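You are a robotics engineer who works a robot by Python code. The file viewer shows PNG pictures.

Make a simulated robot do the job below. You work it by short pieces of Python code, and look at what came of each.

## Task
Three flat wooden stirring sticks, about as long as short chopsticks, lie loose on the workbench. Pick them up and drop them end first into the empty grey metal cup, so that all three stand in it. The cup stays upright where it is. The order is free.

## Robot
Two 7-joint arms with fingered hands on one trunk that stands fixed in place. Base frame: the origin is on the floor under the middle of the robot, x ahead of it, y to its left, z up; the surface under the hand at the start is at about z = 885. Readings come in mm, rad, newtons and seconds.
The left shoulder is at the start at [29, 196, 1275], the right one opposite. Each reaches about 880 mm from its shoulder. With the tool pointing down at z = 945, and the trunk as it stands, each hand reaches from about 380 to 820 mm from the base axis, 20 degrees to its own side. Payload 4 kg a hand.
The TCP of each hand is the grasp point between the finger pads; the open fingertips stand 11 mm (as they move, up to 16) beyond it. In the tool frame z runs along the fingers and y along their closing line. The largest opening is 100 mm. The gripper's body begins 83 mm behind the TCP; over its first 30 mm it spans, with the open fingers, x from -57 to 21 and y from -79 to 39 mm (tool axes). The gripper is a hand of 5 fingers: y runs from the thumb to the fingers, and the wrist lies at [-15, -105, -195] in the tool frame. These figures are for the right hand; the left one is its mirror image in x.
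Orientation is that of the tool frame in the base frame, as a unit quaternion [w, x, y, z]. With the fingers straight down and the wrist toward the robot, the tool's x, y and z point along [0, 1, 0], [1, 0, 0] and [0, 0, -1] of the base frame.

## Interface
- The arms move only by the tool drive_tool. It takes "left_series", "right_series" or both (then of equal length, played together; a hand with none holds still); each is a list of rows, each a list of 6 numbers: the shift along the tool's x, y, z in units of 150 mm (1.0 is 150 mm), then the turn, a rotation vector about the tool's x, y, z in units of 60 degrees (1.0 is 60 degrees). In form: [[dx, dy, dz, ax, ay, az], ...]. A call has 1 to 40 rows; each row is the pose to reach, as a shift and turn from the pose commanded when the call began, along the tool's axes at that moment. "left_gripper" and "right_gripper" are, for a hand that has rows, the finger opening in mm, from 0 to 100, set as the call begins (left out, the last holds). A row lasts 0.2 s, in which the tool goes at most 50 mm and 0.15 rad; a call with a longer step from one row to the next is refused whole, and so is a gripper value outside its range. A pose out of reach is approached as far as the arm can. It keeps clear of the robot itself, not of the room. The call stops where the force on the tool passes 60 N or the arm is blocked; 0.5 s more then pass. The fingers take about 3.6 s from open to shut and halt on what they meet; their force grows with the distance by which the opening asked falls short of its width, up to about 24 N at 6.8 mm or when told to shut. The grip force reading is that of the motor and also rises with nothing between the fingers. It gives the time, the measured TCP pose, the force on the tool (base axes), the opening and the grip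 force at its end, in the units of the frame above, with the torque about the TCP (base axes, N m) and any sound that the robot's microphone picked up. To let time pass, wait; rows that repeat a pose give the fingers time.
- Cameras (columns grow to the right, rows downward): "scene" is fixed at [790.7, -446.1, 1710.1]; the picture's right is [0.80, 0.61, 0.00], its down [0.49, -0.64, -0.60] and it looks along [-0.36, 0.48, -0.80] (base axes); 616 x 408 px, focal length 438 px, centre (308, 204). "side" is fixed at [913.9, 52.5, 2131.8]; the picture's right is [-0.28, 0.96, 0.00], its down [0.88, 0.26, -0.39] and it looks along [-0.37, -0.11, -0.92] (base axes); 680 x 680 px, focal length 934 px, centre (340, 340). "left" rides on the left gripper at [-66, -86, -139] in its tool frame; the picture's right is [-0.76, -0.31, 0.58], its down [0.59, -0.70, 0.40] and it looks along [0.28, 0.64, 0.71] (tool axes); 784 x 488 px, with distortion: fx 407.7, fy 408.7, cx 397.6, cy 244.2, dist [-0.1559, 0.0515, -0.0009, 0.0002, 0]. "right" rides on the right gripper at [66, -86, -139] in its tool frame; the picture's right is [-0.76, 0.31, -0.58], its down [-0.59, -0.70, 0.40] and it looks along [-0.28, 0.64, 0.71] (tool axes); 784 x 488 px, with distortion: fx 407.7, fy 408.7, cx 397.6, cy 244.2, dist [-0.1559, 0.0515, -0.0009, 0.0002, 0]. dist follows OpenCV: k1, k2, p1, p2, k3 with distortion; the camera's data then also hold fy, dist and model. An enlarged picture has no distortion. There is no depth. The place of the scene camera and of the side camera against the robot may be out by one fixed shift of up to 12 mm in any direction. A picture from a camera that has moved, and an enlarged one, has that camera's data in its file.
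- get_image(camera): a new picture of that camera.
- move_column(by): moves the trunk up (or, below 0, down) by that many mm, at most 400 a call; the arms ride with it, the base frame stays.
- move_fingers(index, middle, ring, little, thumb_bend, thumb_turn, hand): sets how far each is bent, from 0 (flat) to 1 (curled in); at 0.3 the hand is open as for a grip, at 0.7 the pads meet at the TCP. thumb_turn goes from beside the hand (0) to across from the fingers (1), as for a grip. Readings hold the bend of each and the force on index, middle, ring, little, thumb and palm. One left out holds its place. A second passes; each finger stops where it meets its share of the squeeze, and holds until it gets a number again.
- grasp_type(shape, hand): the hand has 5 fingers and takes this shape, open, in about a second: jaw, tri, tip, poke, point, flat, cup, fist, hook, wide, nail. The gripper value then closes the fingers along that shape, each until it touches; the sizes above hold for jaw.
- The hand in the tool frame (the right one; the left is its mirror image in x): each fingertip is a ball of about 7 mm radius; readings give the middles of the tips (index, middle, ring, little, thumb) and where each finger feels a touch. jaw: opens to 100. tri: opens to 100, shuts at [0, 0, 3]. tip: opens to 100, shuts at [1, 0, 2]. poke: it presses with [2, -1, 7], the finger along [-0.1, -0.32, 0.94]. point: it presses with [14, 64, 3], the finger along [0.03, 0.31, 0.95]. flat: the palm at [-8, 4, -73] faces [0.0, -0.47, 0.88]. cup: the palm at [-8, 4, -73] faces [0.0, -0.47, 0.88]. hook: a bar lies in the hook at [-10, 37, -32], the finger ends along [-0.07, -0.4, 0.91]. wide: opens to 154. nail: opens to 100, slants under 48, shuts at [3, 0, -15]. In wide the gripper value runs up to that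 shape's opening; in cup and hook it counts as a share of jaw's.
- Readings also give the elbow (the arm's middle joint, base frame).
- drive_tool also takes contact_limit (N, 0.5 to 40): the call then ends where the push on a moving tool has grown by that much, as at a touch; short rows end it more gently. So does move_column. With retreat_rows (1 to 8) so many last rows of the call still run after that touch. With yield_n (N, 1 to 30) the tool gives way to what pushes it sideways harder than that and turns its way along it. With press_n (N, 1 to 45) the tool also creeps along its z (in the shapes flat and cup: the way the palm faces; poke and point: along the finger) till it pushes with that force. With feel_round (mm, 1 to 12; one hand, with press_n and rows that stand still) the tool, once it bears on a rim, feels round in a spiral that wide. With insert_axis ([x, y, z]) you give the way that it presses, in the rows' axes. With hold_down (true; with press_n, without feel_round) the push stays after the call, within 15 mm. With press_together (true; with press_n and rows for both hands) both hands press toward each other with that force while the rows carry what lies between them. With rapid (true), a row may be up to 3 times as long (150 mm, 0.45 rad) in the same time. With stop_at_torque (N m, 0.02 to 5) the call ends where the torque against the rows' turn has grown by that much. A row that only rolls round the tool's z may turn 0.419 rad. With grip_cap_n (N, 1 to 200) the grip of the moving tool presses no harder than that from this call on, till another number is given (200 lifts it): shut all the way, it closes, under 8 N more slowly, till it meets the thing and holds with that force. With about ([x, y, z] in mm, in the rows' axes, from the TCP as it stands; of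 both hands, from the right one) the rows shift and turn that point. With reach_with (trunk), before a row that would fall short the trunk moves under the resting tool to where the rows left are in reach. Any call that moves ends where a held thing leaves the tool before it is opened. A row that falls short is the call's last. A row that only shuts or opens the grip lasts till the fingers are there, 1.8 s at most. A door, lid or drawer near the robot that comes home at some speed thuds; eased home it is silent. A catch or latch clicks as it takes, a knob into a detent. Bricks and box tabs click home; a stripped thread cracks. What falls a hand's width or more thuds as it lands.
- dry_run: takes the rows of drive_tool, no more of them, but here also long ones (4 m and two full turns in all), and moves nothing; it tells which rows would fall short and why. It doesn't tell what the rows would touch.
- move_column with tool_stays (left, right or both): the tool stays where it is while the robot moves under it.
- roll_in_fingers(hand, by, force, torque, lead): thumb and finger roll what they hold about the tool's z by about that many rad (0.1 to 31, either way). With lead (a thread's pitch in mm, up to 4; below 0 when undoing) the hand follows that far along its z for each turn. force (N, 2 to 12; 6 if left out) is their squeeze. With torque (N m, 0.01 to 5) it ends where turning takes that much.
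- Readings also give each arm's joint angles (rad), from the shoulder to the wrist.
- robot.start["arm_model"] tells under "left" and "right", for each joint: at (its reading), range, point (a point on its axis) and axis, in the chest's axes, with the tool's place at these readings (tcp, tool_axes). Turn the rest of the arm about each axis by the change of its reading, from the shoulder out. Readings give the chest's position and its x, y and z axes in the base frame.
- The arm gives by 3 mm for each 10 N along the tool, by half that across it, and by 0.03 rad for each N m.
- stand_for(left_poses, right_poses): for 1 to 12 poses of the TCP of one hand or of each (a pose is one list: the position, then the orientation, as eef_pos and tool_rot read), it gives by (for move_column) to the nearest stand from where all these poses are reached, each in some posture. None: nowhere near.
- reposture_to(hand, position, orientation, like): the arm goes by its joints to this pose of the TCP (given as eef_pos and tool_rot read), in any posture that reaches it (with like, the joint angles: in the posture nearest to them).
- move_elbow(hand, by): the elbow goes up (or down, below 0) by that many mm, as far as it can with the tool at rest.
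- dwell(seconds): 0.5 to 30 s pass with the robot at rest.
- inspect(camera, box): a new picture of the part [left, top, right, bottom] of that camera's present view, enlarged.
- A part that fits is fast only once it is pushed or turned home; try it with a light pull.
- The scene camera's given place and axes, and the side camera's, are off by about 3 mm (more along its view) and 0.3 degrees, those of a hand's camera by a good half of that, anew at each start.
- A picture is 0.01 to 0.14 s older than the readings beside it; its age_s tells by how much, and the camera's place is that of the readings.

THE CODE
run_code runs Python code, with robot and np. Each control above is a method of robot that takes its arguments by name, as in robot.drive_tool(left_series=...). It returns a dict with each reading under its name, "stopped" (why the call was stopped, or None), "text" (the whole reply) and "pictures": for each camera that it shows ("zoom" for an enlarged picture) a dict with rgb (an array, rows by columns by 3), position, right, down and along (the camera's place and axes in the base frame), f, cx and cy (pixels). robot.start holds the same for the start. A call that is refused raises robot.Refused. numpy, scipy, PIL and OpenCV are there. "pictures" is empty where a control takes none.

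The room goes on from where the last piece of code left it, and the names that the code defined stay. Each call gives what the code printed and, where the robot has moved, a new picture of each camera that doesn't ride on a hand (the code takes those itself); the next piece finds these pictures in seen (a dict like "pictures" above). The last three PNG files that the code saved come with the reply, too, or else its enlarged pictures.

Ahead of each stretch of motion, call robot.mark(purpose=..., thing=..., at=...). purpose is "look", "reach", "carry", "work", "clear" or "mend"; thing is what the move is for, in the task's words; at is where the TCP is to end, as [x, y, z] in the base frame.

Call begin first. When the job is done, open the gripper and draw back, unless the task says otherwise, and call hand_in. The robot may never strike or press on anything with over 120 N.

Request:
begin()

```text
The code runs in /workdir/runs/start0.
time: 0.0
left_eef_pos: [470.0, 206.6, 1234.5]
left_tool_rot: [0.0, 0.706, 0.708, 0.0]
left_force: [0.7, -0.1, 0.3]
left_moment: [-0.02, 0.01, -0.02]
left_gripper_width: 100.0
left_grasp_force: 0.0
left_shape: jaw
left_bend: [0.3, 0.3, 0.3, 0.3, 0.3, 0.98]
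left_finger forces: [0.0, 0.0, 0.0, 0.1, 0.0, 0.0]
left_fingertips: [[-6.2, 55.2, 0.2], [10.8, 56.6, 3.7], [28.4, 57.7, 0.1], [43.1, 53.4, -20.3], [-0.1, -58.6, 2.7]]
left_joint angles: [1.234, 0.798, -0.56, 2.138, 1.073, -2.011, 0.88]
left_elbow: [273.0, 431.7, 1209.4]
right_eef_pos: [510.8, -253.8, 1220.0]
right_tool_rot: [-0.001, 0.707, 0.707, 0.0]
right_force: [0.7, 0.1, 0.0]
right_moment: [0.0, 0.0, 0.05]
right_gripper_width: 99.8
right_grasp_force: 0.1
right_shape: jaw
right_bend: [0.3, 0.3, 0.3, 0.3, 0.3, 0.98]
right_finger forces: [0.1, 0.0, 0.1, 0.0, 0.0, 0.0]
right_fingertips: [[6.4, 55.8, 0.4], [-11.7, 57.4, 3.9], [-28.1, 56.7, -0.6], [-42.5, 52.9, -21.4], [-0.2, -58.0, 3.2]]
right_joint angles: [1.529, 1.072, -1.042, 1.998, 1.229, -1.595, 0.834]
right_elbow: [218.1, -484.9, 1277.4]
trunk travel left (down, up): [-472.0, 274.0]
chest position: [9.5, -0.1, 1275.2]
chest axes: [[0.9996, 0.0003, -0.029], [-0.0003, 1.0, 0.0], [0.029, 0.0, 0.9996]]
at 0 s; pictures: scene, side
```

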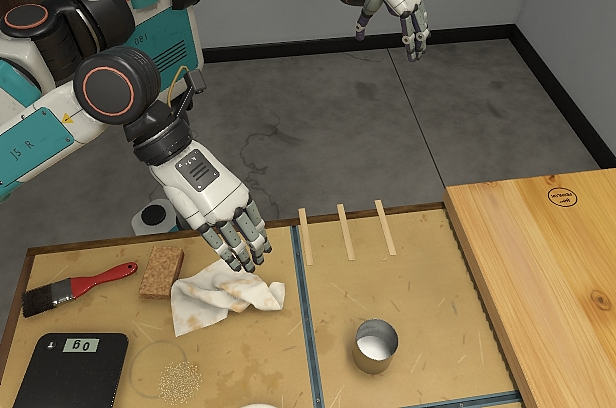

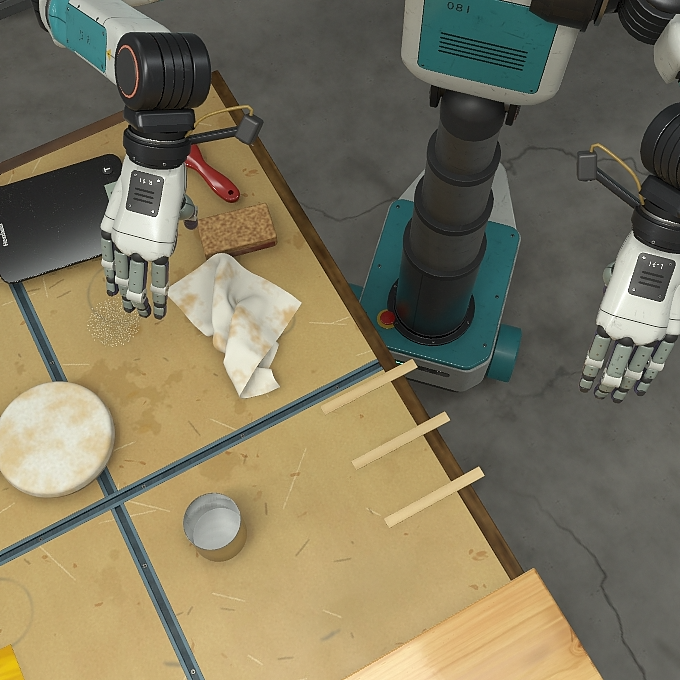

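```python
import numpy as np, json
from PIL import Image
print(robot.start.keys())
for k,p in robot.start['pictures'].items():
    print(k, {a:b for a,b in p.items() if a!='rgb'})
print(robot.start['arm_model'])
z1=robot.inspect(camera='side', box=[300,340,500,540])['pictures']['zoom']
z2=robot.inspect(camera='scene', box=[280,180,420,280])['pictures']['zoom']
z3=robot.inspect(camera='side', box=[160,470,270,580])['pictures']['zoom']
for i,z in enumerate([z1,z2,z3]):
    print({a:b for a,b in z.items() if a!='rgb'}, z['rgb'].shape)
    Image.fromarray(z['rgb']).save(f'z{i}.png')
```

```text
dict_keys(['stopped', 'text', 'time', 'left_eef_pos', 'left_tool_rot', 'left_force', 'left_moment', 'left_gripper_width', 'left_grasp_force', 'left_shape', 'left_bend', 'left_finger forces', 'left_fingertips', 'left_joint angles', 'left_elbow', 'right_eef_pos', 'right_tool_rot', 'right_force', 'right_moment', 'right_gripper_width', 'right_grasp_force', 'right_shape', 'right_bend', 'right_finger forces', 'right_fingertips', 'right_joint angles', 'right_elbow', 'trunk travel left (down, up)', 'chest position', 'chest axes', 'pictures', 'arm_model'])
scene {'position': array([ 790.7, -446.1, 1710.1]), 'right': array([0.7953, 0.6062, 0.    ]), 'down': array([ 0.4859, -0.6375, -0.598 ]), 'along': array([-0.3625,  0.4756, -0.8015]), 'f': 438.5, 'cx': 308.0, 'cy': 204.0, 'age_s': 0.1}
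right {'position': array([ 425.9, -188.9, 1360. ]), 'right': array([ 0.3072, -0.7572,  0.5764]), 'down': array([-0.703 , -0.5888, -0.3988]), 'along': array([ 0.6414, -0.2827, -0.7132]), 'f': 407.7, 'cx': 397.6, 'cy': 244.2, 'fy': 408.7, 'dist': array([-0.1559,  0.0515, -0.0009,  0.0002,  0.    ]), 'model': 'radial', 'age_s': 0.044}
left {'position': array([ 386.5,  141.8, 1374.9]), 'right': array([-0.3074, -0.757 , -0.5765]), 'down': array([-0.7034,  0.5889, -0.398 ]), 'along': array([ 0.6409,  0.2832, -0.7135]), 'f': 407.7, 'cx': 397.6, 'cy': 244.2, 'fy': 408.7, 'dist': array([-0.1559,  0.0515, -0.0009,  0.0002,  0.    ]), 'model': 'radial', 'age_s': 0.044}
side {'position': array([ 913.9,   52.5, 2131.8]), 'right': array([-0.2836,  0.9589,  0.    ]), 'down': array([ 0.8831,  0.2612, -0.3897]), 'along': array([-0.3737, -0.1105, -0.9209]), 'f': 934.1, 'cx': 340.0, 'cy': 340.0, 'age_s': 0.058}
{'left': {'at': [1.23377, 0.79744, -0.56043, 2.13733, 1.07408, -2.0101, 0.88034], 'range': [[-1.15192, 2.96706], [-0.40143, 2.56563], [-2.56563, 2.56563], [0.03491, 2.51327], [-2.86234, 2.86234], [-2.00713, 2.00713], [-3.00197, 3.00197]], 'point': [[19.5, 125.2, 0.3], [19.5, 196.2, 0.3], [87.4, 269.9, -23.5], [265.2, 430.5, -58.4], [311.3, 372.1, 16.9], [351.2, 221.9, 166.0], [385.5, 221.9, 123.1]], 'axis': [[0.0, -1.0, 0.0], [0.3304, 0.0, 0.9439], [-0.6593, -0.7156, 0.2308], [0.3966, -0.5917, -0.7019], [-0.1851, 0.6973, -0.6924], [-0.6015, -0.6376, -0.4813], [-0.6246, -0.0002, 0.7809]], 'slides': [False, False, False, False, False, False, False], 'tcp': [462.0, 206.9, -25.8], 'tool_axes': [[-0.0009, 1.0, -0.0004], [0.9996, 0.0009, 0.0289], [0.0289, -0.0004, -0.9996]]}, 'right': {'at': [1.52908, 1.07111, -1.04249, 1.99823, 1.22906, -1.59453, 0.83497], 'range': [[-1.15192, 2.96706],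 [-0.40143, 2.56563], [-2.56563, 2.56563], [0.03491, 2.51327], [-2.86234, 2.86234], [-2.00713, 2.00713], [-3.00197, 3.00197]], 'point': [[19.5, -125.2, 0.3], [19.5, -196.2, 0.3], [68.8, -286.5, -1.8], [207.5, -484.8, 7.9], [282.2, -428.8, 57.7], [392.0, -269.3, 152.0], [426.4, -269.3, 109.1]], 'axis': [[0.0, -1.0, 0.0], [-0.0413, 0.0, -0.9991], [0.4788, -0.8777, -0.0198], [-0.4063, -0.2415, 0.8812], [0.5098, 0.7405, 0.438], [0.5783, -0.6718, 0.4628], [0.6247, -0.0002, -0.7809]], 'slides': [False, False, False, False, False, False, False], 'tcp': [502.8, -254.3, -39.8], 'tool_axes': [[0.0008, 1.0, 0.0004], [0.9996, -0.0008, 0.029], [0.029, 0.0003, -0.9996]]}}
{'position': array([ 913.9,   52.5, 2131.8]), 'right': array([-0.2836,  0.9589,  0.    ]), 'down': array([ 0.8831,  0.2612, -0.3897]), 'along': array([-0.3737, -0.1105, -0.9209]), 'f': 3176.1, 'cx': 136.0, 'cy': 0.0, 'age_s': 0.058} (680, 680, 3)
{'position': array([ 790.7, -446.1, 1710.1]), 'right': array([0.7953, 0.6062, 0.    ]), 'down': array([ 0.4859, -0.6375, -0.598 ]), 'along': array([-0.3625,  0.4756, -0.8015]), 'f': 1788.9, 'cx': 136.6, 'cy': 97.9, 'age_s': 0.1} (408, 616, 3)
{'position': array([ 913.9,   52.5, 2131.8]), 'right': array([-0.2836,  0.9589,  0.    ]), 'down': array([ 0.8831,  0.2612, -0.3897]), 'along': array([-0.3737, -0.1105, -0.9209]), 'f': 5774.7, 'cx': 1112.7, 'cy': -803.6, 'age_s': 0.058} (680, 680, 3)
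at 0 s; pictures: z0.png, z1.png, z2.png
```

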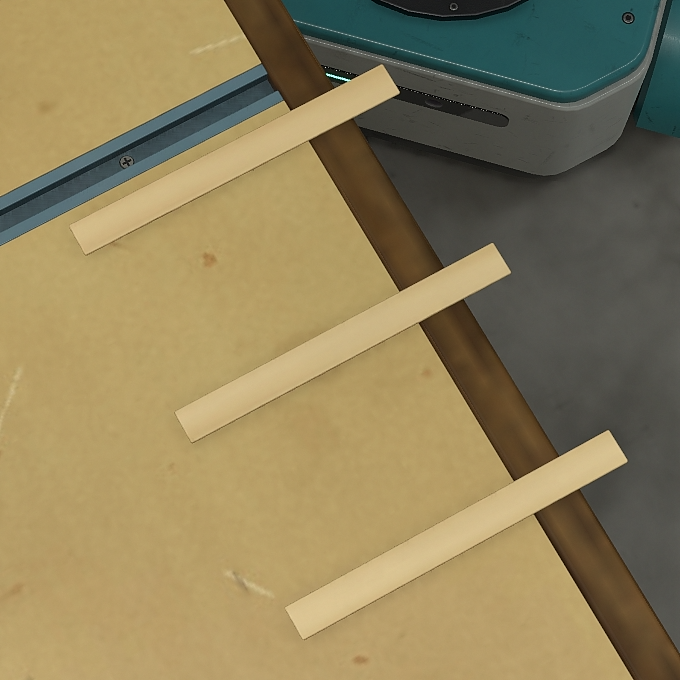

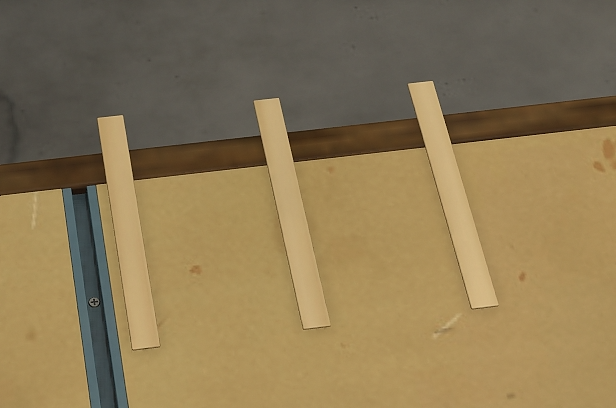

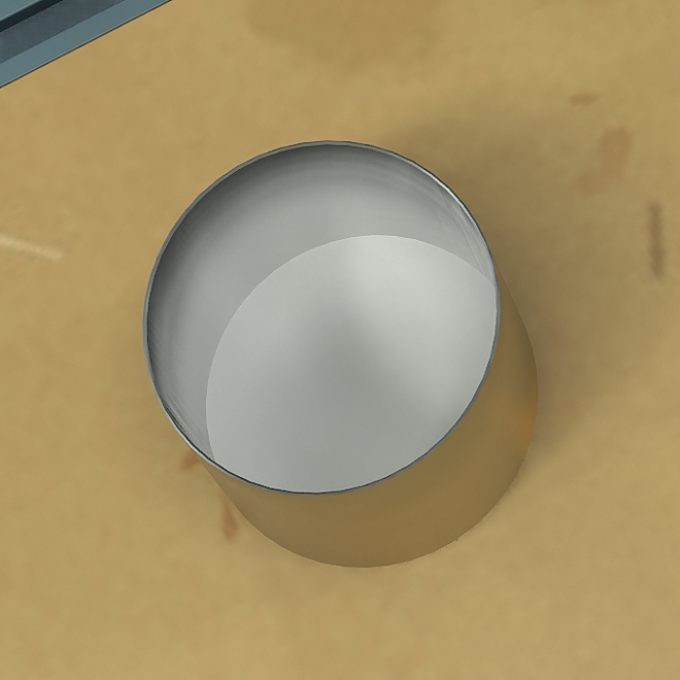

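```python
import cv2
def ray(p,u,v):
    if 'dist' in p and p.get('dist') is not None:
        K=np.array([[p['f'],0,p['cx']],[0,p['fy'],p['cy']],[0,0,1]])
        x,y=cv2.undistortPoints(np.array([[[u,v]]],float),K,np.array(p['dist']))[0,0]
    else:
        x=(u-p['cx'])/p['f']; y=(v-p['cy'])/p['f']
    d=p['along']+x*p['right']+y*p['down']
    return np.array(p['position'],float), d/np.linalg.norm(d)
def onz(p,u,v,z):
    o,d=ray(p,u,v); return o+d*(z-o[2])/d[2]
def tri(*rs):
    A=np.zeros((3,3));b=np.zeros(3)
    for o,d in rs:
        M=np.eye(3)-np.outer(d,d);A+=M;b+=M@o
    x=np.linalg.solve(A,b)
    return x,[np.linalg.norm(np.cross(x-o,d)) for o,d in rs]
def proj(p,X):
    d=np.array(X)-p['position'];x=d@p['right']/(d@p['along']);y=d@p['down']/(d@p['along'])
    if 'dist' in p:
        k1,k2,p1,p2,k3=p['dist'];r2=x*x+y*y;s=1+k1*r2+k2*r2*r2
        x,y=x*s+2*p1*x*y+p2*(r2+2*x*x),y*s+p1*(r2+2*y*y)+2*p2*x*y
        return np.array([p['cx']+p['f']*x,p['cy']+p['fy']*y])
    return np.array([p['cx']+p['f']*x,p['cy']+p['f']*y])
np.set_printoptions(precision=2,suppress=True)
S=[[(384,64),(400,93),(86,255),(70,225)],[(494,242),(511,271),(192,442),(175,412)],[(610,430),(628,460),(304,640),(286,608)]]
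C=[[(97,117),(122,115),(160,346),(132,349)],[(254,100),(279,98),(330,326),(303,329)],[(408,83),(432,81),(498,306),(471,308)]]
for s,c in zip(S,C):
    for a,b in zip(s,c):
        print(tri(ray(z1,*a),ray(z2,*b)), onz(z1,*a,887), onz(z2,*b,887))
    print()
z4=robot.inspect(camera='scene', box=[330,305,420,385])['pictures']['zoom']
Image.fromarray(z4['rgb']).save('a.png')
Image.fromarray(robot.start['pictures']['left']['rgb']).save('b.png')
Image.fromarray(robot.start['pictures']['right']['rgb']).save('c.png')
```

```text
(array([412.38,  12.23, 897.18]), [np.float64(0.9661405402020881), np.float64(0.9661405402020801)]) [407.2   11.81 887.  ] [408.72  17.85 887.  ]
(array([422.86,  21.92, 897.06]), [np.float64(0.7952593727504947), np.float64(0.7952593727506099)]) [418.    21.59 887.  ] [419.18  27.6  887.  ]
(array([528.21, -83.06, 897.7 ]), [np.float64(0.9253942617352646), np.float64(0.9253942617352348)]) [523.89 -84.28 887.  ] [525.74 -78.39 887.  ]
(array([517.72, -93.08, 897.54]), [np.float64(0.9773380076253175), np.float64(0.9773380076251863)]) [513.3  -94.38 887.  ] [515.22 -88.62 887.  ]

(array([475.82,  75.25, 897.74]), [np.float64(1.1384167106899805), np.float64(1.1384167106900906)]) [470.79  75.4  887.  ] [472.89  81.94 887.  ]
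(array([486.19,  84.87, 897.97]), [np.float64(1.3088708484729936), np.float64(1.3088708484729374)]) [480.98  85.12 887.  ] [483.49  91.81 887.  ]
(array([590.98, -20.  , 897.06]), [np.float64(0.9513357292475413), np.float64(0.9513357292475564)]) [587.35 -20.57 887.  ] [589.5  -14.88 887.  ]
(array([580.95, -29.93, 896.99]), [np.float64(0.8403595495108864), np.float64(0.8403595495108106)]) [577.37 -30.59 887.  ] [579.25 -24.94 887.  ]

(array([538.9 , 138.67, 897.29]), [np.float64(0.8467101973374563), np.float64(0.8467101973374278)]) [534.88 139.4  887.  ] [536.6 145.9 887. ]
(array([548.88, 148.32, 897.14]), [np.float64(0.9496810465755392), np.float64(0.9496810465755973)]) [544.88 149.13 887.  ] [546.86 155.54 887.  ]
(array([654.13,  43.61, 896.14]), [np.float64(0.7815022630286828), np.float64(0.7815022630287667)]) [651.41  43.6  887.  ] [653.39  48.96 887.  ]
(array([643.92,  33.6 , 896.78]), [np.float64(0.5117644423305183), np.float64(0.5117644423307183)]) [641.25  33.48 887.  ] [642.68  39.27 887.  ]
at 0 s; pictures: a.png, b.png, c.png
```

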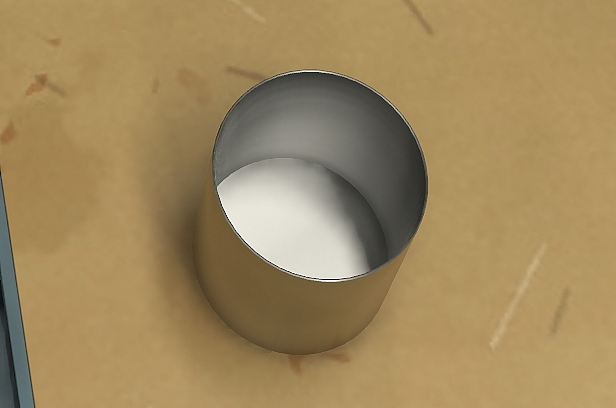

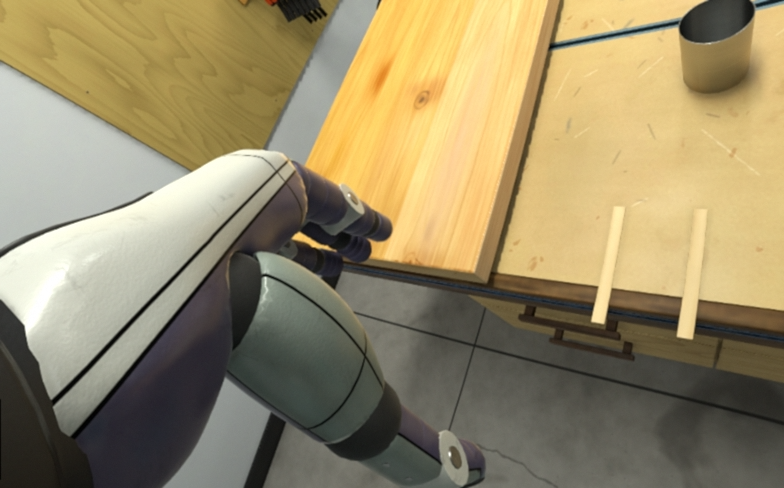

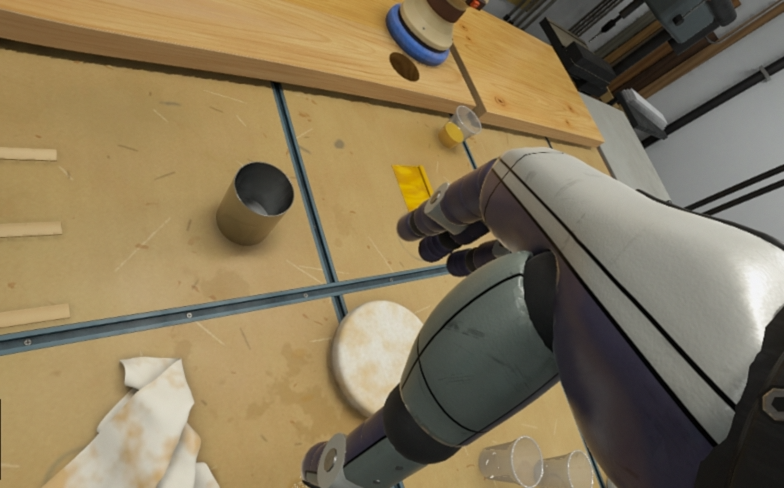

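```python
zl=robot.inspect(camera='left', box=[560,190,760,350])['pictures']['zoom']
zr=robot.inspect(camera='right', box=[0,130,320,340])['pictures']['zoom']
zl2=robot.inspect(camera='left', box=[640,0,784,110])['pictures']['zoom']
for n,z in zip('abc',[zl,zr,zl2]):
    print({a:b for a,b in z.items() if a!='rgb'}, z['rgb'].shape)
    Image.fromarray(z['rgb']).save(n+'.png')
```

```text
{'position': array([ 386.5,  141.8, 1374.9]), 'right': array([-0.31, -0.76, -0.58]), 'down': array([-0.7 ,  0.59, -0.4 ]), 'along': array([ 0.64,  0.28, -0.71]), 'f': 1113.9, 'cx': -390.7, 'cy': 163.6, 'age_s': 0.044} (488, 784, 3)
{'position': array([ 425.9, -188.9, 1360. ]), 'right': array([ 0.31, -0.76,  0.58]), 'down': array([-0.7 , -0.59, -0.4 ]), 'along': array([ 0.64, -0.28, -0.71]), 'f': 840.1, 'cx': 929.8, 'cy': 264.4, 'age_s': 0.044} (488, 784, 3)
{'position': array([ 386.5,  141.8, 1374.9]), 'right': array([-0.31, -0.76, -0.58]), 'down': array([-0.7 ,  0.59, -0.4 ]), 'along': array([ 0.64,  0.28, -0.71]), 'f': 1513.1, 'cx': -891.0, 'cy': 1020.3, 'age_s': 0.044} (488, 784, 3)
at 0 s; pictures: a.png, b.png, c.png
```

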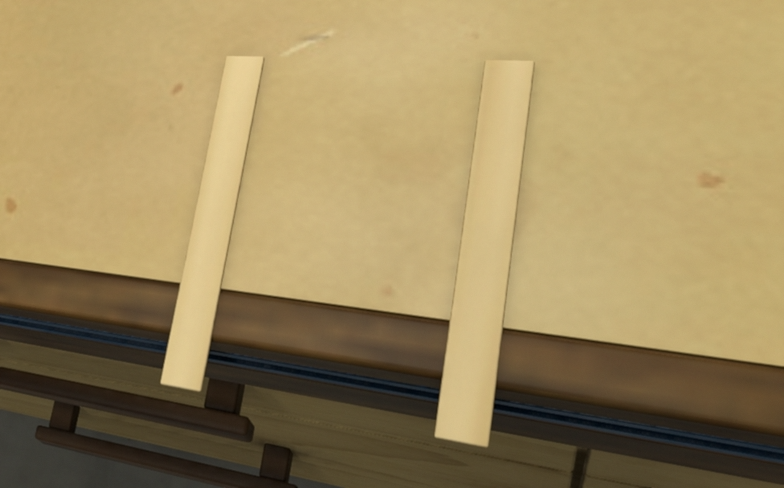

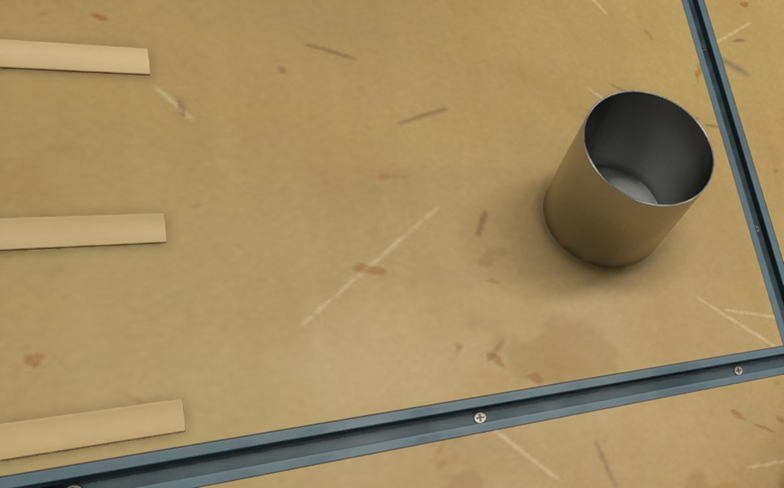

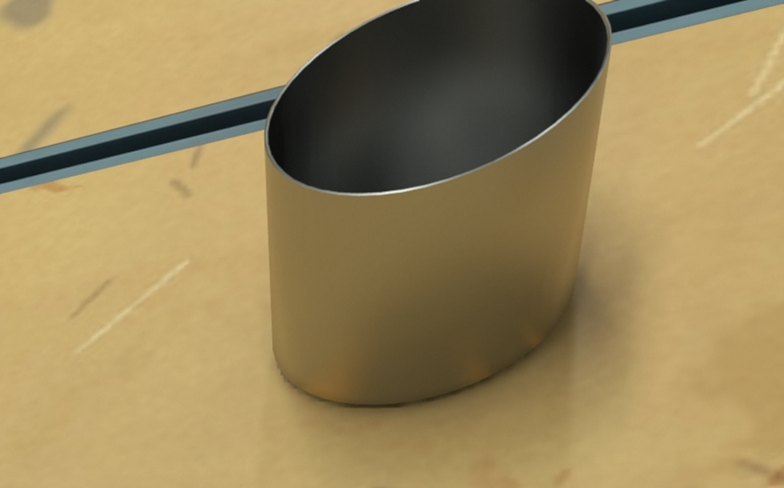

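```python
for a,b,s,c in [((226,56),(148,48),S[2][2],C[2][2]),((264,57),(150,74),S[2][3],C[2][3]),((486,60),(164,213),S[1][2],C[1][2]),((534,61),(166,241),S[1][3],C[1][3]),((710,180),(34,360),(209,259),(195,270))]:
    print(tri(ray(zl,*a),ray(zr,*b)), tri(ray(z1,*s),ray(z2,*c))[0])
for zz in (887,890):
  print(zz)
  for a in [(161,383),(202,389),(435,437),(489,445),(226,56),(264,57),(486,60),(534,61)]:
    print(a,onz(zl,*a,zz))
  for a in [(148,48),(150,74),(164,213),(166,241),(183,399),(185,430)]:
    print(a,onz(zr,*a,zz))
from scipy.optimize import least_squares
rim={'side':(z3,[(144,320),(330,141),(500,305),(315,494),(200,196),(450,192),(445,437),(200,453)]),
     'scene':(z4,[(212,165),(308,69),(428,185),(332,281),(243,94),(392,102),(400,256),(243,241)]),
     'right':(zr,[(584,135),(636,91),(714,160),(664,206)]),
     'left':(zl2,[(266,135),(365,194),(611,35),(300,68),(500,160),(580,98)])}
def fit(keys):
    def res(x):
        r=[]
        for k in keys:
            p,pts=rim[k]
            for u,v in pts:
                q=onz(p,u,v,x[2]); r.append(np.hypot(q[0]-x[0],q[1]-x[1])-x[3])
        return r
    s=least_squares(res,[730,-180,980,38]);return s.x,np.abs(s.fun).max()
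print(fit(['side','scene']),fit(['left','right']))
# bench edge
for a in [(283,0),(437,262),(680,652),(225,0),(634,680)]:
    print(a,onz(z1,*a,895.5))
```

```text
(array([648.27,  47.46, 888.45]), [np.float64(1.578714244487789), np.float64(1.5787142444877633)]) [654.13  43.61 896.14]
(array([637.76,  37.16, 888.26]), [np.float64(1.6524829330952264), np.float64(1.6524829330952422)]) [643.92  33.6  896.78]
(array([584.62, -16.29, 888.5 ]), [np.float64(1.612927046862168), np.float64(1.612927046861967)]) [590.98 -20.   897.06]
(array([574.32, -26.28, 888.7 ]), [np.float64(1.642662758275682), np.float64(1.6426627582758817)]) [580.95 -29.93 896.99]
(array([508.29, -30.92, 887.06]), [np.float64(1.8424125256844444), np.float64(1.8424125256844262)]) [515.06 -34.58 895.93]
887
(161, 383) [545.04 152.79 887.  ]
(202, 389) [534.98 141.61 887.  ]
(435, 437) [481.2   89.25 887.  ]
(489, 445) [471.23  78.04 887.  ]
(226, 56) [650.84  47.19 887.  ]
(264, 57) [640.27  36.89 887.  ]
(486, 60) [586.97 -16.79 887.  ]
(534, 61) [576.73 -26.88 887.  ]
(148, 48) [647.21  47.68 887.  ]
(150, 74) [636.52  37.25 887.  ]
(164, 213) [583.43 -16.11 887.  ]
(166, 241) [573.14 -26.06 887.  ]
(183, 399) [519.69 -80.3  887.  ]
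(185, 430) [509.58 -89.95 887.  ]
890
(161, 383) [544.07 152.72 890.  ]
(202, 389) [534.07 141.61 890.  ]
(435, 437) [480.62  89.57 890.  ]
(489, 445) [470.71  78.44 890.  ]
(226, 56) [649.21  47.77 890.  ]
(264, 57) [638.71  37.54 890.  ]
(486, 60) [585.73 -15.81 890.  ]
(534, 61) [575.56 -25.84 890.  ]
(148, 48) [645.81  46.18 890.  ]
(150, 74) [635.19  35.82 890.  ]
(164, 213) [582.43 -17.21 890.  ]
(166, 241) [572.2  -27.09 890.  ]
(183, 399) [519.09 -80.99 890.  ]
(185, 430) [509.04 -90.58 890.  ]
(array([ 725.61, -168.33,  981.78,   35.5 ]), np.float64(1.0528785256297084)) (array([ 721.12, -165.97,  970.67,   35.53]), np.float64(2.1825865902986195))
(283, 0) [394.59 -36.26 895.5 ]
(437, 262) [488.77  54.99 895.5 ]
(680, 652) [616.23 185.11 895.5 ]
(225, 0) [401.54 -59.77 895.5 ]
(634, 680) [631.89 170.39 895.5 ]
at 0 s; pictures: none, as the robot has not moved
```

```python
from scipy.spatial.transform import Rotation as Rot, Slerp
def q2R(q): return Rot.from_quat([q[1],q[2],q[3],q[0]]).as_matrix()
def R2q(R):
    q=Rot.from_matrix(R).as_quat(); return [q[3],q[0],q[1],q[2]]
AM=robot.start['arm_model']['right']
CP=np.array(robot.start['chest position']); CA=np.array(robot.start['chest axes']).T
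def fk(q,full=False):
    R=np.eye(3);t=np.zeros(3);pts=[]
    for i in range(7):
        a=np.array(AM['axis'][i]);a/=np.linalg.norm(a);p=np.array(AM['point'][i])
        pts.append(CP+CA@(R@p+t))
        Ri=Rot.from_rotvec(a*(q[i]-AM['at'][i])).as_matrix()
        t=R@(p-Ri@p)+t;R=R@Ri
    P=CP+CA@(R@np.array(AM['tcp'])+t);RR=CA@R@np.array(AM['tool_axes']).T
    return (P,RR,pts) if full else (P,RR)
lo,hi=np.array(AM['range']).T
def ik(P,R,q0):
    def res(q):
        p,r=fk(q);return np.r_[(p-P),300*Rot.from_matrix(r@R.T).as_rotvec(),1.0*(q-q0)]
    s=least_squares(res,np.clip(q0,lo+.02,hi-.02),bounds=(lo+.01,hi-.01));return s.x,np.abs(s.fun[:6]).max()
def Rdown(xhead):
    a=np.radians(xhead);x=np.array([np.cos(a),np.sin(a),0]);z=np.array([0,0,-1.]);return np.c_[x,np.cross(z,x),z]
def Rdrop(psi,th):
    return Rdown(psi)@Rot.from_rotvec([0,np.radians(th),0]).as_matrix()
q0=np.array(AM['at'])
print(fk(q0))
for g in [(450,-18,890),(514,45,890),(577,108,890)]:
    q,e=ik(np.array(g),Rdown(135),q0);print(g,q,e,fk(q,True)[2][3])
for psi in (45,60,75,90,105):
  for th in (70,80):
    R=Rdrop(psi,th);q2,e=ik(np.array([720,-160,1035]),R,q);f=fk(q2,True)[2];print(psi,th,R[:,0],q2,round(e,2),f[3],f[5])
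a=robot.inspect(camera='right', box=[0,290,90,360])['pictures']['zoom']
b=robot.inspect(camera='left', box=[660,290,720,345])['pictures']['zoom']
c=robot.inspect(camera='side', box=[345,350,425,410])['pictures']['zoom']
for n,z in zip('abc',[a,b,c]): Image.fromarray(z['rgb']).save(n+'.png')
```

```text
(array([ 511.02, -254.25, 1220.83]), array([[ 0.,  1., -0.],
       [ 1., -0.,  0.],
       [ 0., -0., -1.]]))
(450, -18, 890) [ 0.99  0.7  -1.42  1.97  0.71 -0.95  0.58] 0.0033983393077505752 [ 262.19 -394.31 1116.39]
(514, 45, 890) [ 1.06  0.46 -1.42  1.67  0.79 -0.94  0.51] 0.0035906690181946033 [ 306.98 -322.49 1115.15]
(577, 108, 890) [ 1.13  0.21 -1.42  1.29  0.9  -0.87  0.36] 0.006406086681863599 [ 335.89 -238.28 1123.97]
45 70 [0.24 0.24 0.94] [ 0.5   0.11 -0.06  1.53  0.21 -0.7   1.28] 0.01 [ 211.55 -231.59  984.86] [ 512.46 -218.81 1087.54]
45 80 [0.12 0.12 0.98] [ 0.46  0.01  0.07  1.48  0.39 -0.52  1.07] 0.01 [ 200.27 -202.07  976.03] [ 508.04 -223.23 1054.04]
60 70 [0.17 0.3  0.94] [ 0.63  0.46 -0.4   1.4   0.79 -0.54  1.17] 0.01 [ 228.8  -339.01 1033.22] [ 534.76 -270.52 1087.54]
60 80 [0.09 0.15 0.98] [ 0.6   0.46 -0.41  1.34  1.04 -0.34  1.03] 0.01 [ 220.77 -337.92 1026.17] [ 531.63 -275.94 1054.05]
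75 70 [0.09 0.33 0.94] [ 0.8   0.57 -0.61  1.17  1.62 -0.54  0.5 ] 0.0 [ 255.87 -366.79 1079.53] [ 569.66 -314.67 1087.59]
75 80 [0.04 0.17 0.98] [ 0.71  0.44 -0.36  1.09  1.74 -0.61  0.27] 0.01 [ 250.12 -332.74 1048.64] [ 568.04 -320.72 1054.11]
90 70 [0.   0.34 0.94] [ 0.94  0.43 -0.46  0.78  1.82 -0.95  0.03] 0.01 [ 297.74 -326.74 1103.21] [ 614.82 -348.3  1087.62]
90 80 [0.   0.17 0.98] [ 0.94  0.36 -0.33  0.64  1.92 -1.02 -0.09] 0.01 [ 303.2  -308.26 1098.86] [ 614.82 -354.58 1054.13]
105 70 [-0.09  0.33  0.94] [ 1.23  0.3  -0.5   0.18  1.91 -1.28 -0.35] 14.68 [ 349.02 -282.73 1180.87] [ 644.62 -362.43 1094.16]
105 80 [-0.04  0.17  0.98] [ 1.18  0.3  -0.44  0.18  2.01 -1.31 -0.32] 22.03 [ 343.91 -284.25 1166.2 ] [ 634.77 -365.4  1065.87]
at 0 s; pictures: a.png, b.png, c.png
```

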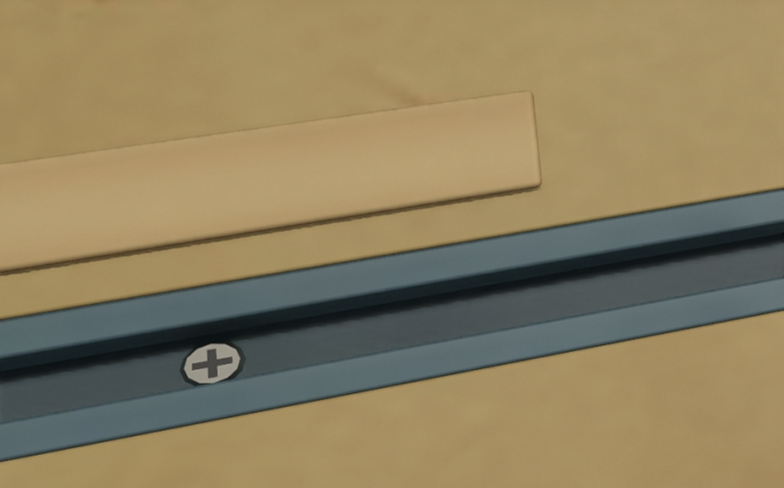

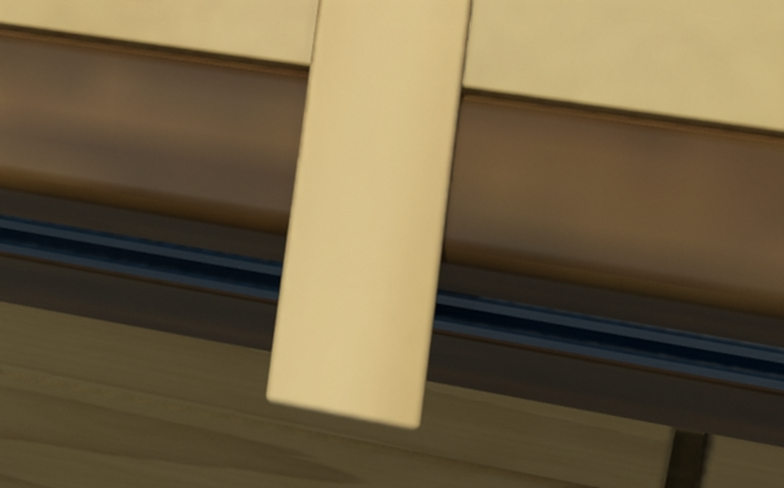

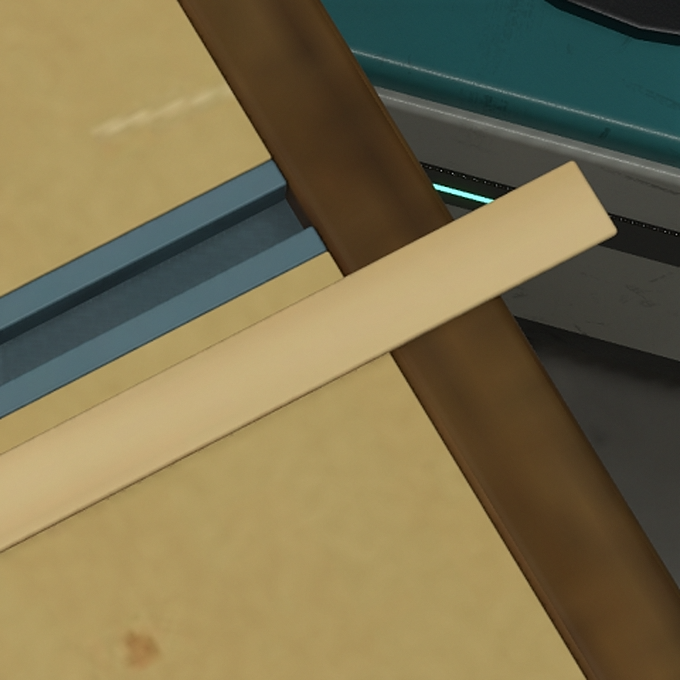

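```python
last=robot.start
def meas(r=None):
    r=r or last
    return np.array(r['right_eef_pos'],float), q2R(r['right_tool_rot'])
cmd=list(meas())
def rows_for(poses,base=None):
    P0,R0=base or cmd
    return [list(map(float,np.r_[R0.T@(P-P0)/150, Rot.from_matrix(R0.T@R).as_rotvec()/np.radians(60)])) for P,R in poses]
def show(r):
    print('stopped:',r['stopped'])
    print('\n'.join(l for l in r['text'].split('\n') if not l.startswith('left_')))
def drive(poses,grip=None,quiet=False,**kw):
    global last,cmd
    if grip is not None: kw['right_gripper']=grip
    r=robot.drive_tool(right_series=rows_for(poses),**kw);last=r
    if r['stopped'] or 'press_n' in kw: cmd=list(meas(r))
    else: cmd=[np.array(poses[-1][0],float),poses[-1][1]]
    if not quiet: show(r)
    return r
def bez(pts,t):
    pts=[np.array(p,float) for p in pts]
    while len(pts)>1: pts=[a*(1-t)+b*t for a,b in zip(pts,pts[1:])]
    return pts[0]
def slerp(R0,R1,t): return R0@Rot.from_rotvec(t*Rot.from_matrix(R0.T@R1).as_rotvec()).as_matrix()
def timed(f,vmax=42,wmax=0.135,ramp=2.5,nmin=1):
    ts=np.linspace(0,1,401);ps=[f(t) for t in ts]
    c=np.r_[0,np.cumsum([max(np.linalg.norm(a[0]-b[0])/vmax,Rot.from_matrix(a[1].T@b[1]).magnitude()/wmax) for a,b in zip(ps,ps[1:])])]
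    n=nmin
    while True:
        v=np.array([min(1,(i+1)/(ramp+.5),(n-i)/(ramp+1.5)) for i in range(n)])
        if v.sum()>=c[-1]: break
        n+=1
    s=np.cumsum(v)/v.sum()*c[-1]
    return [f(t) for t in np.interp(s,c,ts)]
D=np.array([1,-1,0])/np.sqrt(2); N=np.array([1,1,0])/np.sqrt(2); UP=np.array([0,0,1.])
near={1:np.array([411.8,20.8,887]),2:np.array([475.4,83.8,887]),3:np.array([538.8,147.2,887])}
RG=Rdown(135)
G=near[2]+58*D; G[2]=925
P0,R0=cmd
path=timed(lambda t:(bez([P0,P0*0.5+G*0.5+[0,0,90],G+[0,0,110],G],t),slerp(R0,RG,min(1,t/0.85))))
print(len(path)); print(robot.dry_run(right_series=rows_for(path))['text'])
robot.mark(purpose='reach',thing='middle stirring stick',at=[float(G[0]),float(G[1]),885.])
last=robot.grasp_type(shape='nail',hand='right');show(last)
r=drive(path,grip=25)
h=robot.get_image(camera='right')['pictures']['right'];Image.fromarray(h['rgb']).save('a.png')
```

```text
13
every row is in reach
right fingertips at the last pose, as now bent (base frame): [[551.0, 85.0, 926.0], [565.0, 74.0, 922.0], [577.0, 62.0, 926.0], [585.0, 49.0, 947.0], [476.0, 1.0, 923.0]]
stopped: None
time: 0.9
right_eef_pos: [510.8, -253.9, 1220.0]
right_tool_rot: [-0.001, 0.707, 0.707, 0.0]
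right_force: [0.7, 0.3, 1.1]
right_moment: [-0.01, 0.01, -0.01]
right_gripper_width: 99.5
right_grasp_force: 0.0
right_shape: nail
right_bend: [0.3, 0.89, 0.91, 0.92, 0.29, 0.98]
right_finger forces: [0.0, 0.0, 0.0, 0.1, 0.0, 0.1]
right_fingertips: [[1.1, 54.5, 0.2], [-8.9, -11.0, -29.3], [-23.9, -16.1, -34.8], [-35.1, -13.9, -42.1], [-0.2, -58.0, 3.2]]
right_joint angles: [1.529, 1.072, -1.042, 1.998, 1.229, -1.595, 0.836]
right_elbow: [218.1, -484.9, 1277.4]
trunk travel left (down, up): [-472.0, 274.0]
chest position: [9.5, -0.1, 1275.2]
chest axes: [[0.9996, 0.0003, -0.029], [-0.0003, 1.0, 0.0], [0.029, 0.0, 0.9996]]
stopped: None
time: 4.8
right_eef_pos: [518.8, 40.6, 926.2]
right_tool_rot: [0.001, 0.384, 0.923, 0.0]
right_force: [-0.3, -0.1, 0.4]
right_moment: [0.01, 0.01, -0.02]
right_gripper_width: 24.6
right_grasp_force: 0.1
right_shape: nail
right_bend: [0.71, 0.91, 0.94, 0.96, 0.48, 1.0]
right_finger forces: [0.0, 0.1, 0.0, 0.0, 0.0, 0.1]
right_fingertips: [[2.6, 20.6, -13.7], [-7.7, -12.4, -32.2], [-24.2, -17.1, -41.0], [-32.8, -15.8, -48.7], [2.3, -20.7, -15.0]]
right_joint angles: [1.114, 0.482, -1.391, 1.721, 0.845, -0.997, 0.501]
right_elbow: [313.2, -330.3, 1132.9]
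right joints allow a turn about the tool's z of: [2.793, -2.269]
trunk travel left (down, up): [-472.0, 274.0]
chest position: [11.0, 0.1, 1276.5]
chest axes: [[0.9996, -0.0016, -0.0298], [0.0016, 1.0, -0.0002], [0.0298, 0.0002, 0.9996]]
at 5 s; pictures: scene, side, a.png
```

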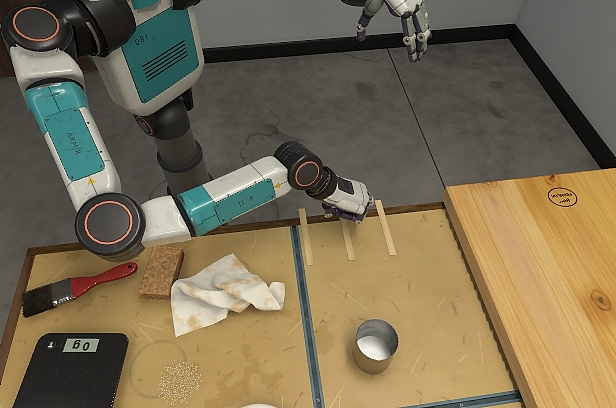

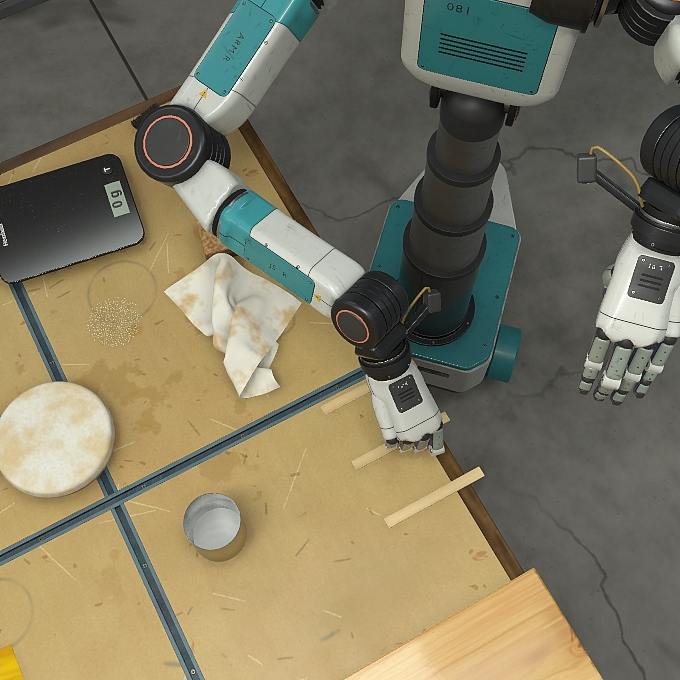

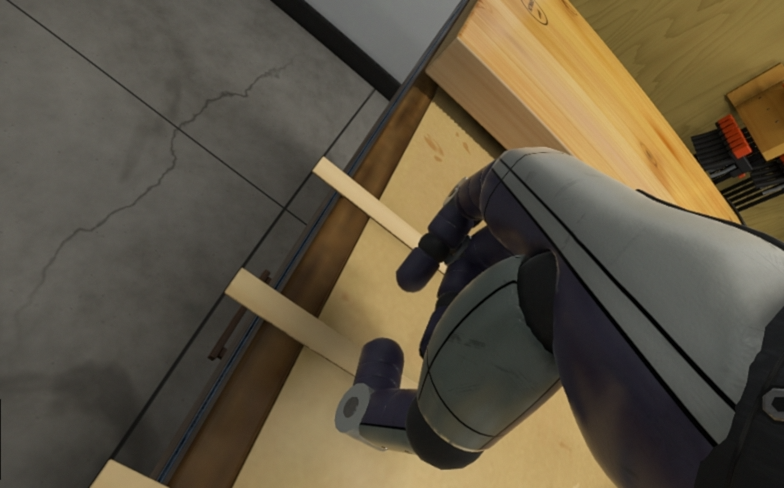

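```python
print(last['right_eef_pos'],last['right_tool_rot'])
zh=robot.inspect(camera='right', box=[190,140,480,420])['pictures']['zoom']
im=zh['rgb'].copy()
for k in (2,3):
    for s in (0,30,58):
        for w in (-7.15,7.15):
            u=proj(zh,near[k]+s*D+w*N);cv2.circle(im,(int(round(u[0])),int(round(u[1]))),2,(255,0,0),-1)
P,R=meas()
for t in last['right_fingertips']:
    u=proj(zh,P+R@np.array(t));cv2.circle(im,(int(round(u[0])),int(round(u[1]))),2,(0,255,0),-1)
Image.fromarray(im).resize((1568,976),Image.LANCZOS).save('a.png')
```

```text
[518.8, 40.6, 926.2] [0.001, 0.384, 0.923, 0.0]
at 5 s; pictures: a.png
```

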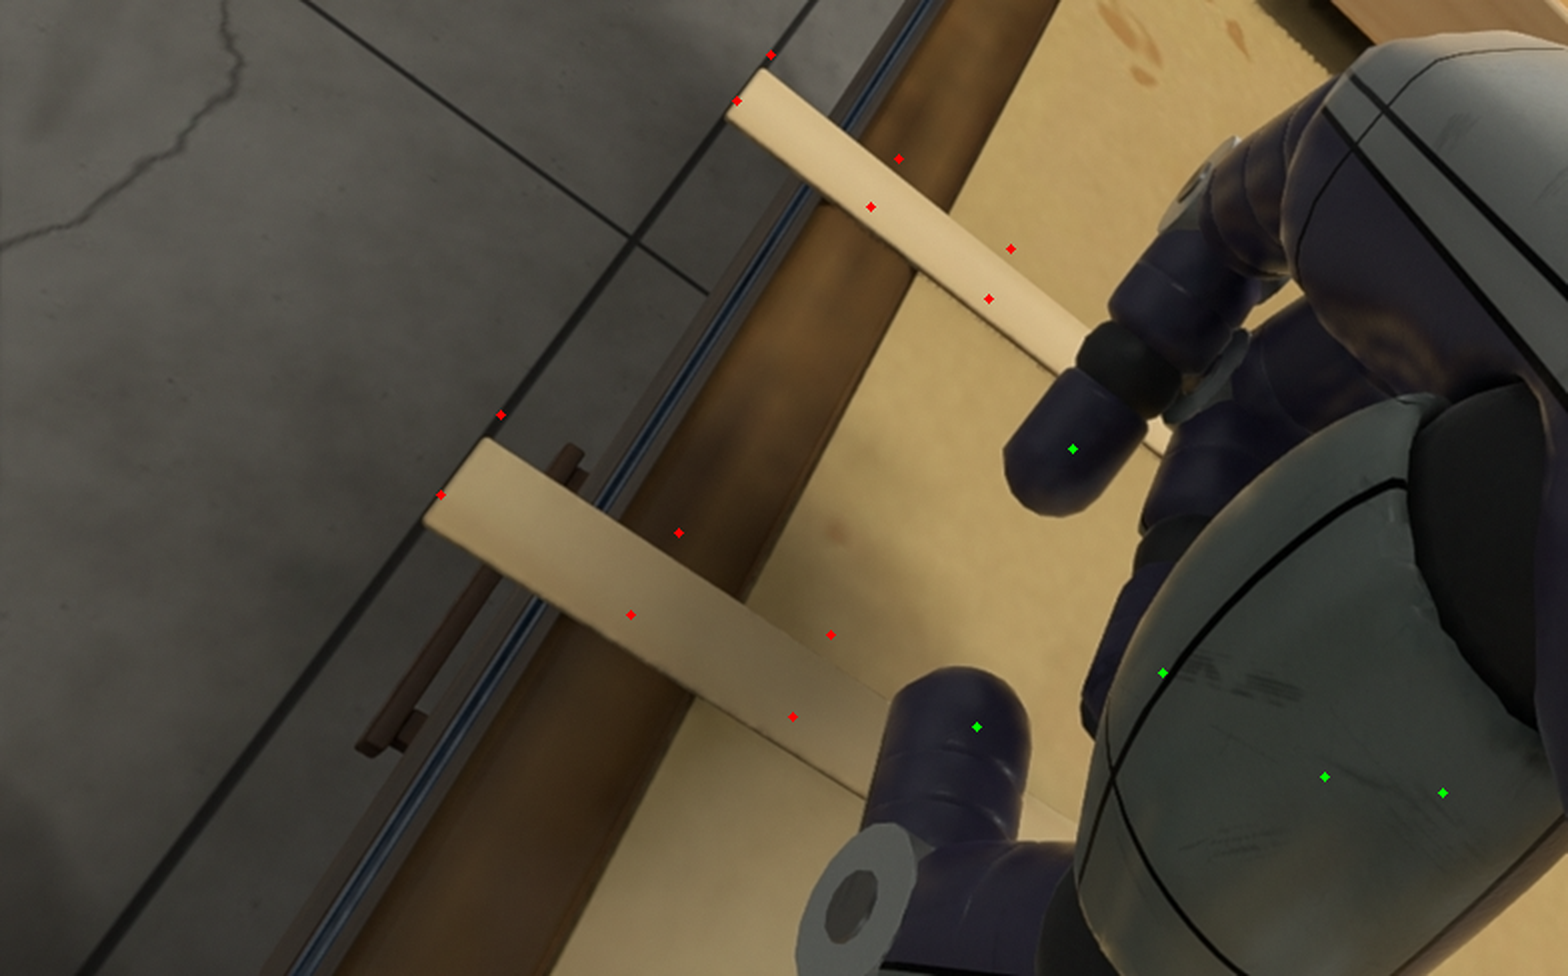

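```python
# corner order: 0 near -N, 1 near +N, 2 far +N, 3 far -N
obs=[]
for k in range(3):
    for j in range(4):
        obs.append(('side',z1,k,j,S[k][j]));obs.append(('scene',z2,k,j,C[k][j]))
for k,j,u in [(2,1,(161,383)),(2,0,(202,389)),(1,1,(435,437)),(1,0,(489,445)),(2,2,(226,56)),(2,3,(264,57)),(1,2,(486,60)),(1,3,(534,61))]: obs.append(('left',zl,k,j,u))
for k,j,u in [(2,2,(148,48)),(2,3,(150,73)),(1,2,(164,213)),(1,3,(166,241)),(0,2,(183,399)),(0,3,(185,430))]: obs.append(('right',zr,k,j,u))
for k,j,u in [(2,1,(762/2,67/2)),(2,0,(726/2,114/2)),(1,1,(486/2,436/2)),(1,0,(422/2,518/2))]: obs.append(('right',zh,k,j,u))
obs.append(('right',h,0,1,(111,459.5)))
cams=['side','scene','left','right']
def adj(p,e,sh=np.zeros(3)):
    A=np.c_[p['right'],p['down'],p['along']];A2=A@Rot.from_rotvec(np.radians(e[3:])).as_matrix()
    q=dict(p);q['position']=p['position']+A@e[:3]+sh;q['right'],q['down'],q['along']=A2.T;return q
def corner(x,k,j):
    cx,cy,a=x[3*k:3*k+3];L,W,z=x[9:12];a=np.radians(a);d=np.array([np.cos(a),np.sin(a),0]);n=np.array([-d[1],d[0],0])
    return np.array([cx,cy,z])+(L if j>1 else 0)*d+(W/2 if j in(1,2) else -W/2)*n
def camadj(x,c,p):
    i=cams.index(c);return adj(p,x[15+6*i:21+6*i],x[12:15] if i<2 else np.zeros(3))
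def res(x,zp=(887,3)):
    r=[]
    for c,p,k,j,u in obs: r+=list((proj(camadj(x,c,p),corner(x,k,j))-u)/1.0)
    r+=list(x[12:15]/7)
    for i in range(4):
        s=(2.5,.25) if i<2 else (1.4,.14);e=x[15+6*i:21+6*i];r+=list(e[:3]/s[0])+list(e[3:]/s[1])
    r.append((x[11]-zp[0])/zp[1])
    return r
x0=np.r_[411.8,20.8,-45,475.4,83.8,-45,538.8,147.2,-45,149,14.3,887,np.zeros(27)]
sol=least_squares(res,x0);X=sol.x
sd=np.sqrt(np.diag(np.linalg.inv(sol.jac.T@sol.jac)))
print(X[:15],'\n',sd[:15],'\n',X[15:].reshape(4,6),np.abs(sol.fun).max())
for k in range(3): print((np.r_[X[3*k:3*k+2],887]-near[k+1])@N)
for t in (last['right_fingertips'][0],last['right_fingertips'][4]): print(2*proj(camadj(X,'right',zh),P+R@np.array(t)))
zs=robot.inspect(camera='scene', box=[300,175,400,250])['pictures']['zoom']
im=zs['rgb'].copy()
for t in last['right_fingertips']:
    u=proj(camadj(X,'scene',zs),P+R@np.array(t));cv2.circle(im,(int(round(u[0])),int(round(u[1]))),2,(0,255,0),-1)
Image.fromarray(im).resize((1232,816),Image.LANCZOS).save('a.png')
```

```text
[412.17  18.23 -44.96 475.54  81.86 -44.94 539.12 145.46 -44.86 149.41
  14.44 887.22  -3.64   0.41  -2.79] 
 [0.81 0.79 0.15 0.9  0.9  0.12 1.05 1.03 0.13 0.45 0.13 1.35 3.41 2.93
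 3.28] 
 [[ 0.44  0.34  0.53 -0.08  0.01  0.01]
 [-0.59 -0.12 -0.25 -0.13 -0.07 -0.05]
 [ 0.67 -0.19 -0.73  0.03  0.08 -0.06]
 [ 1.24 -1.39  1.98  0.    0.18 -0.08]] 1.4118609534938908
-1.554060249107607
-1.2704710818695064
-1.0032806380008439
[1058.23  459.35]
[959.42 743.64]
at 5 s; pictures: a.png
```

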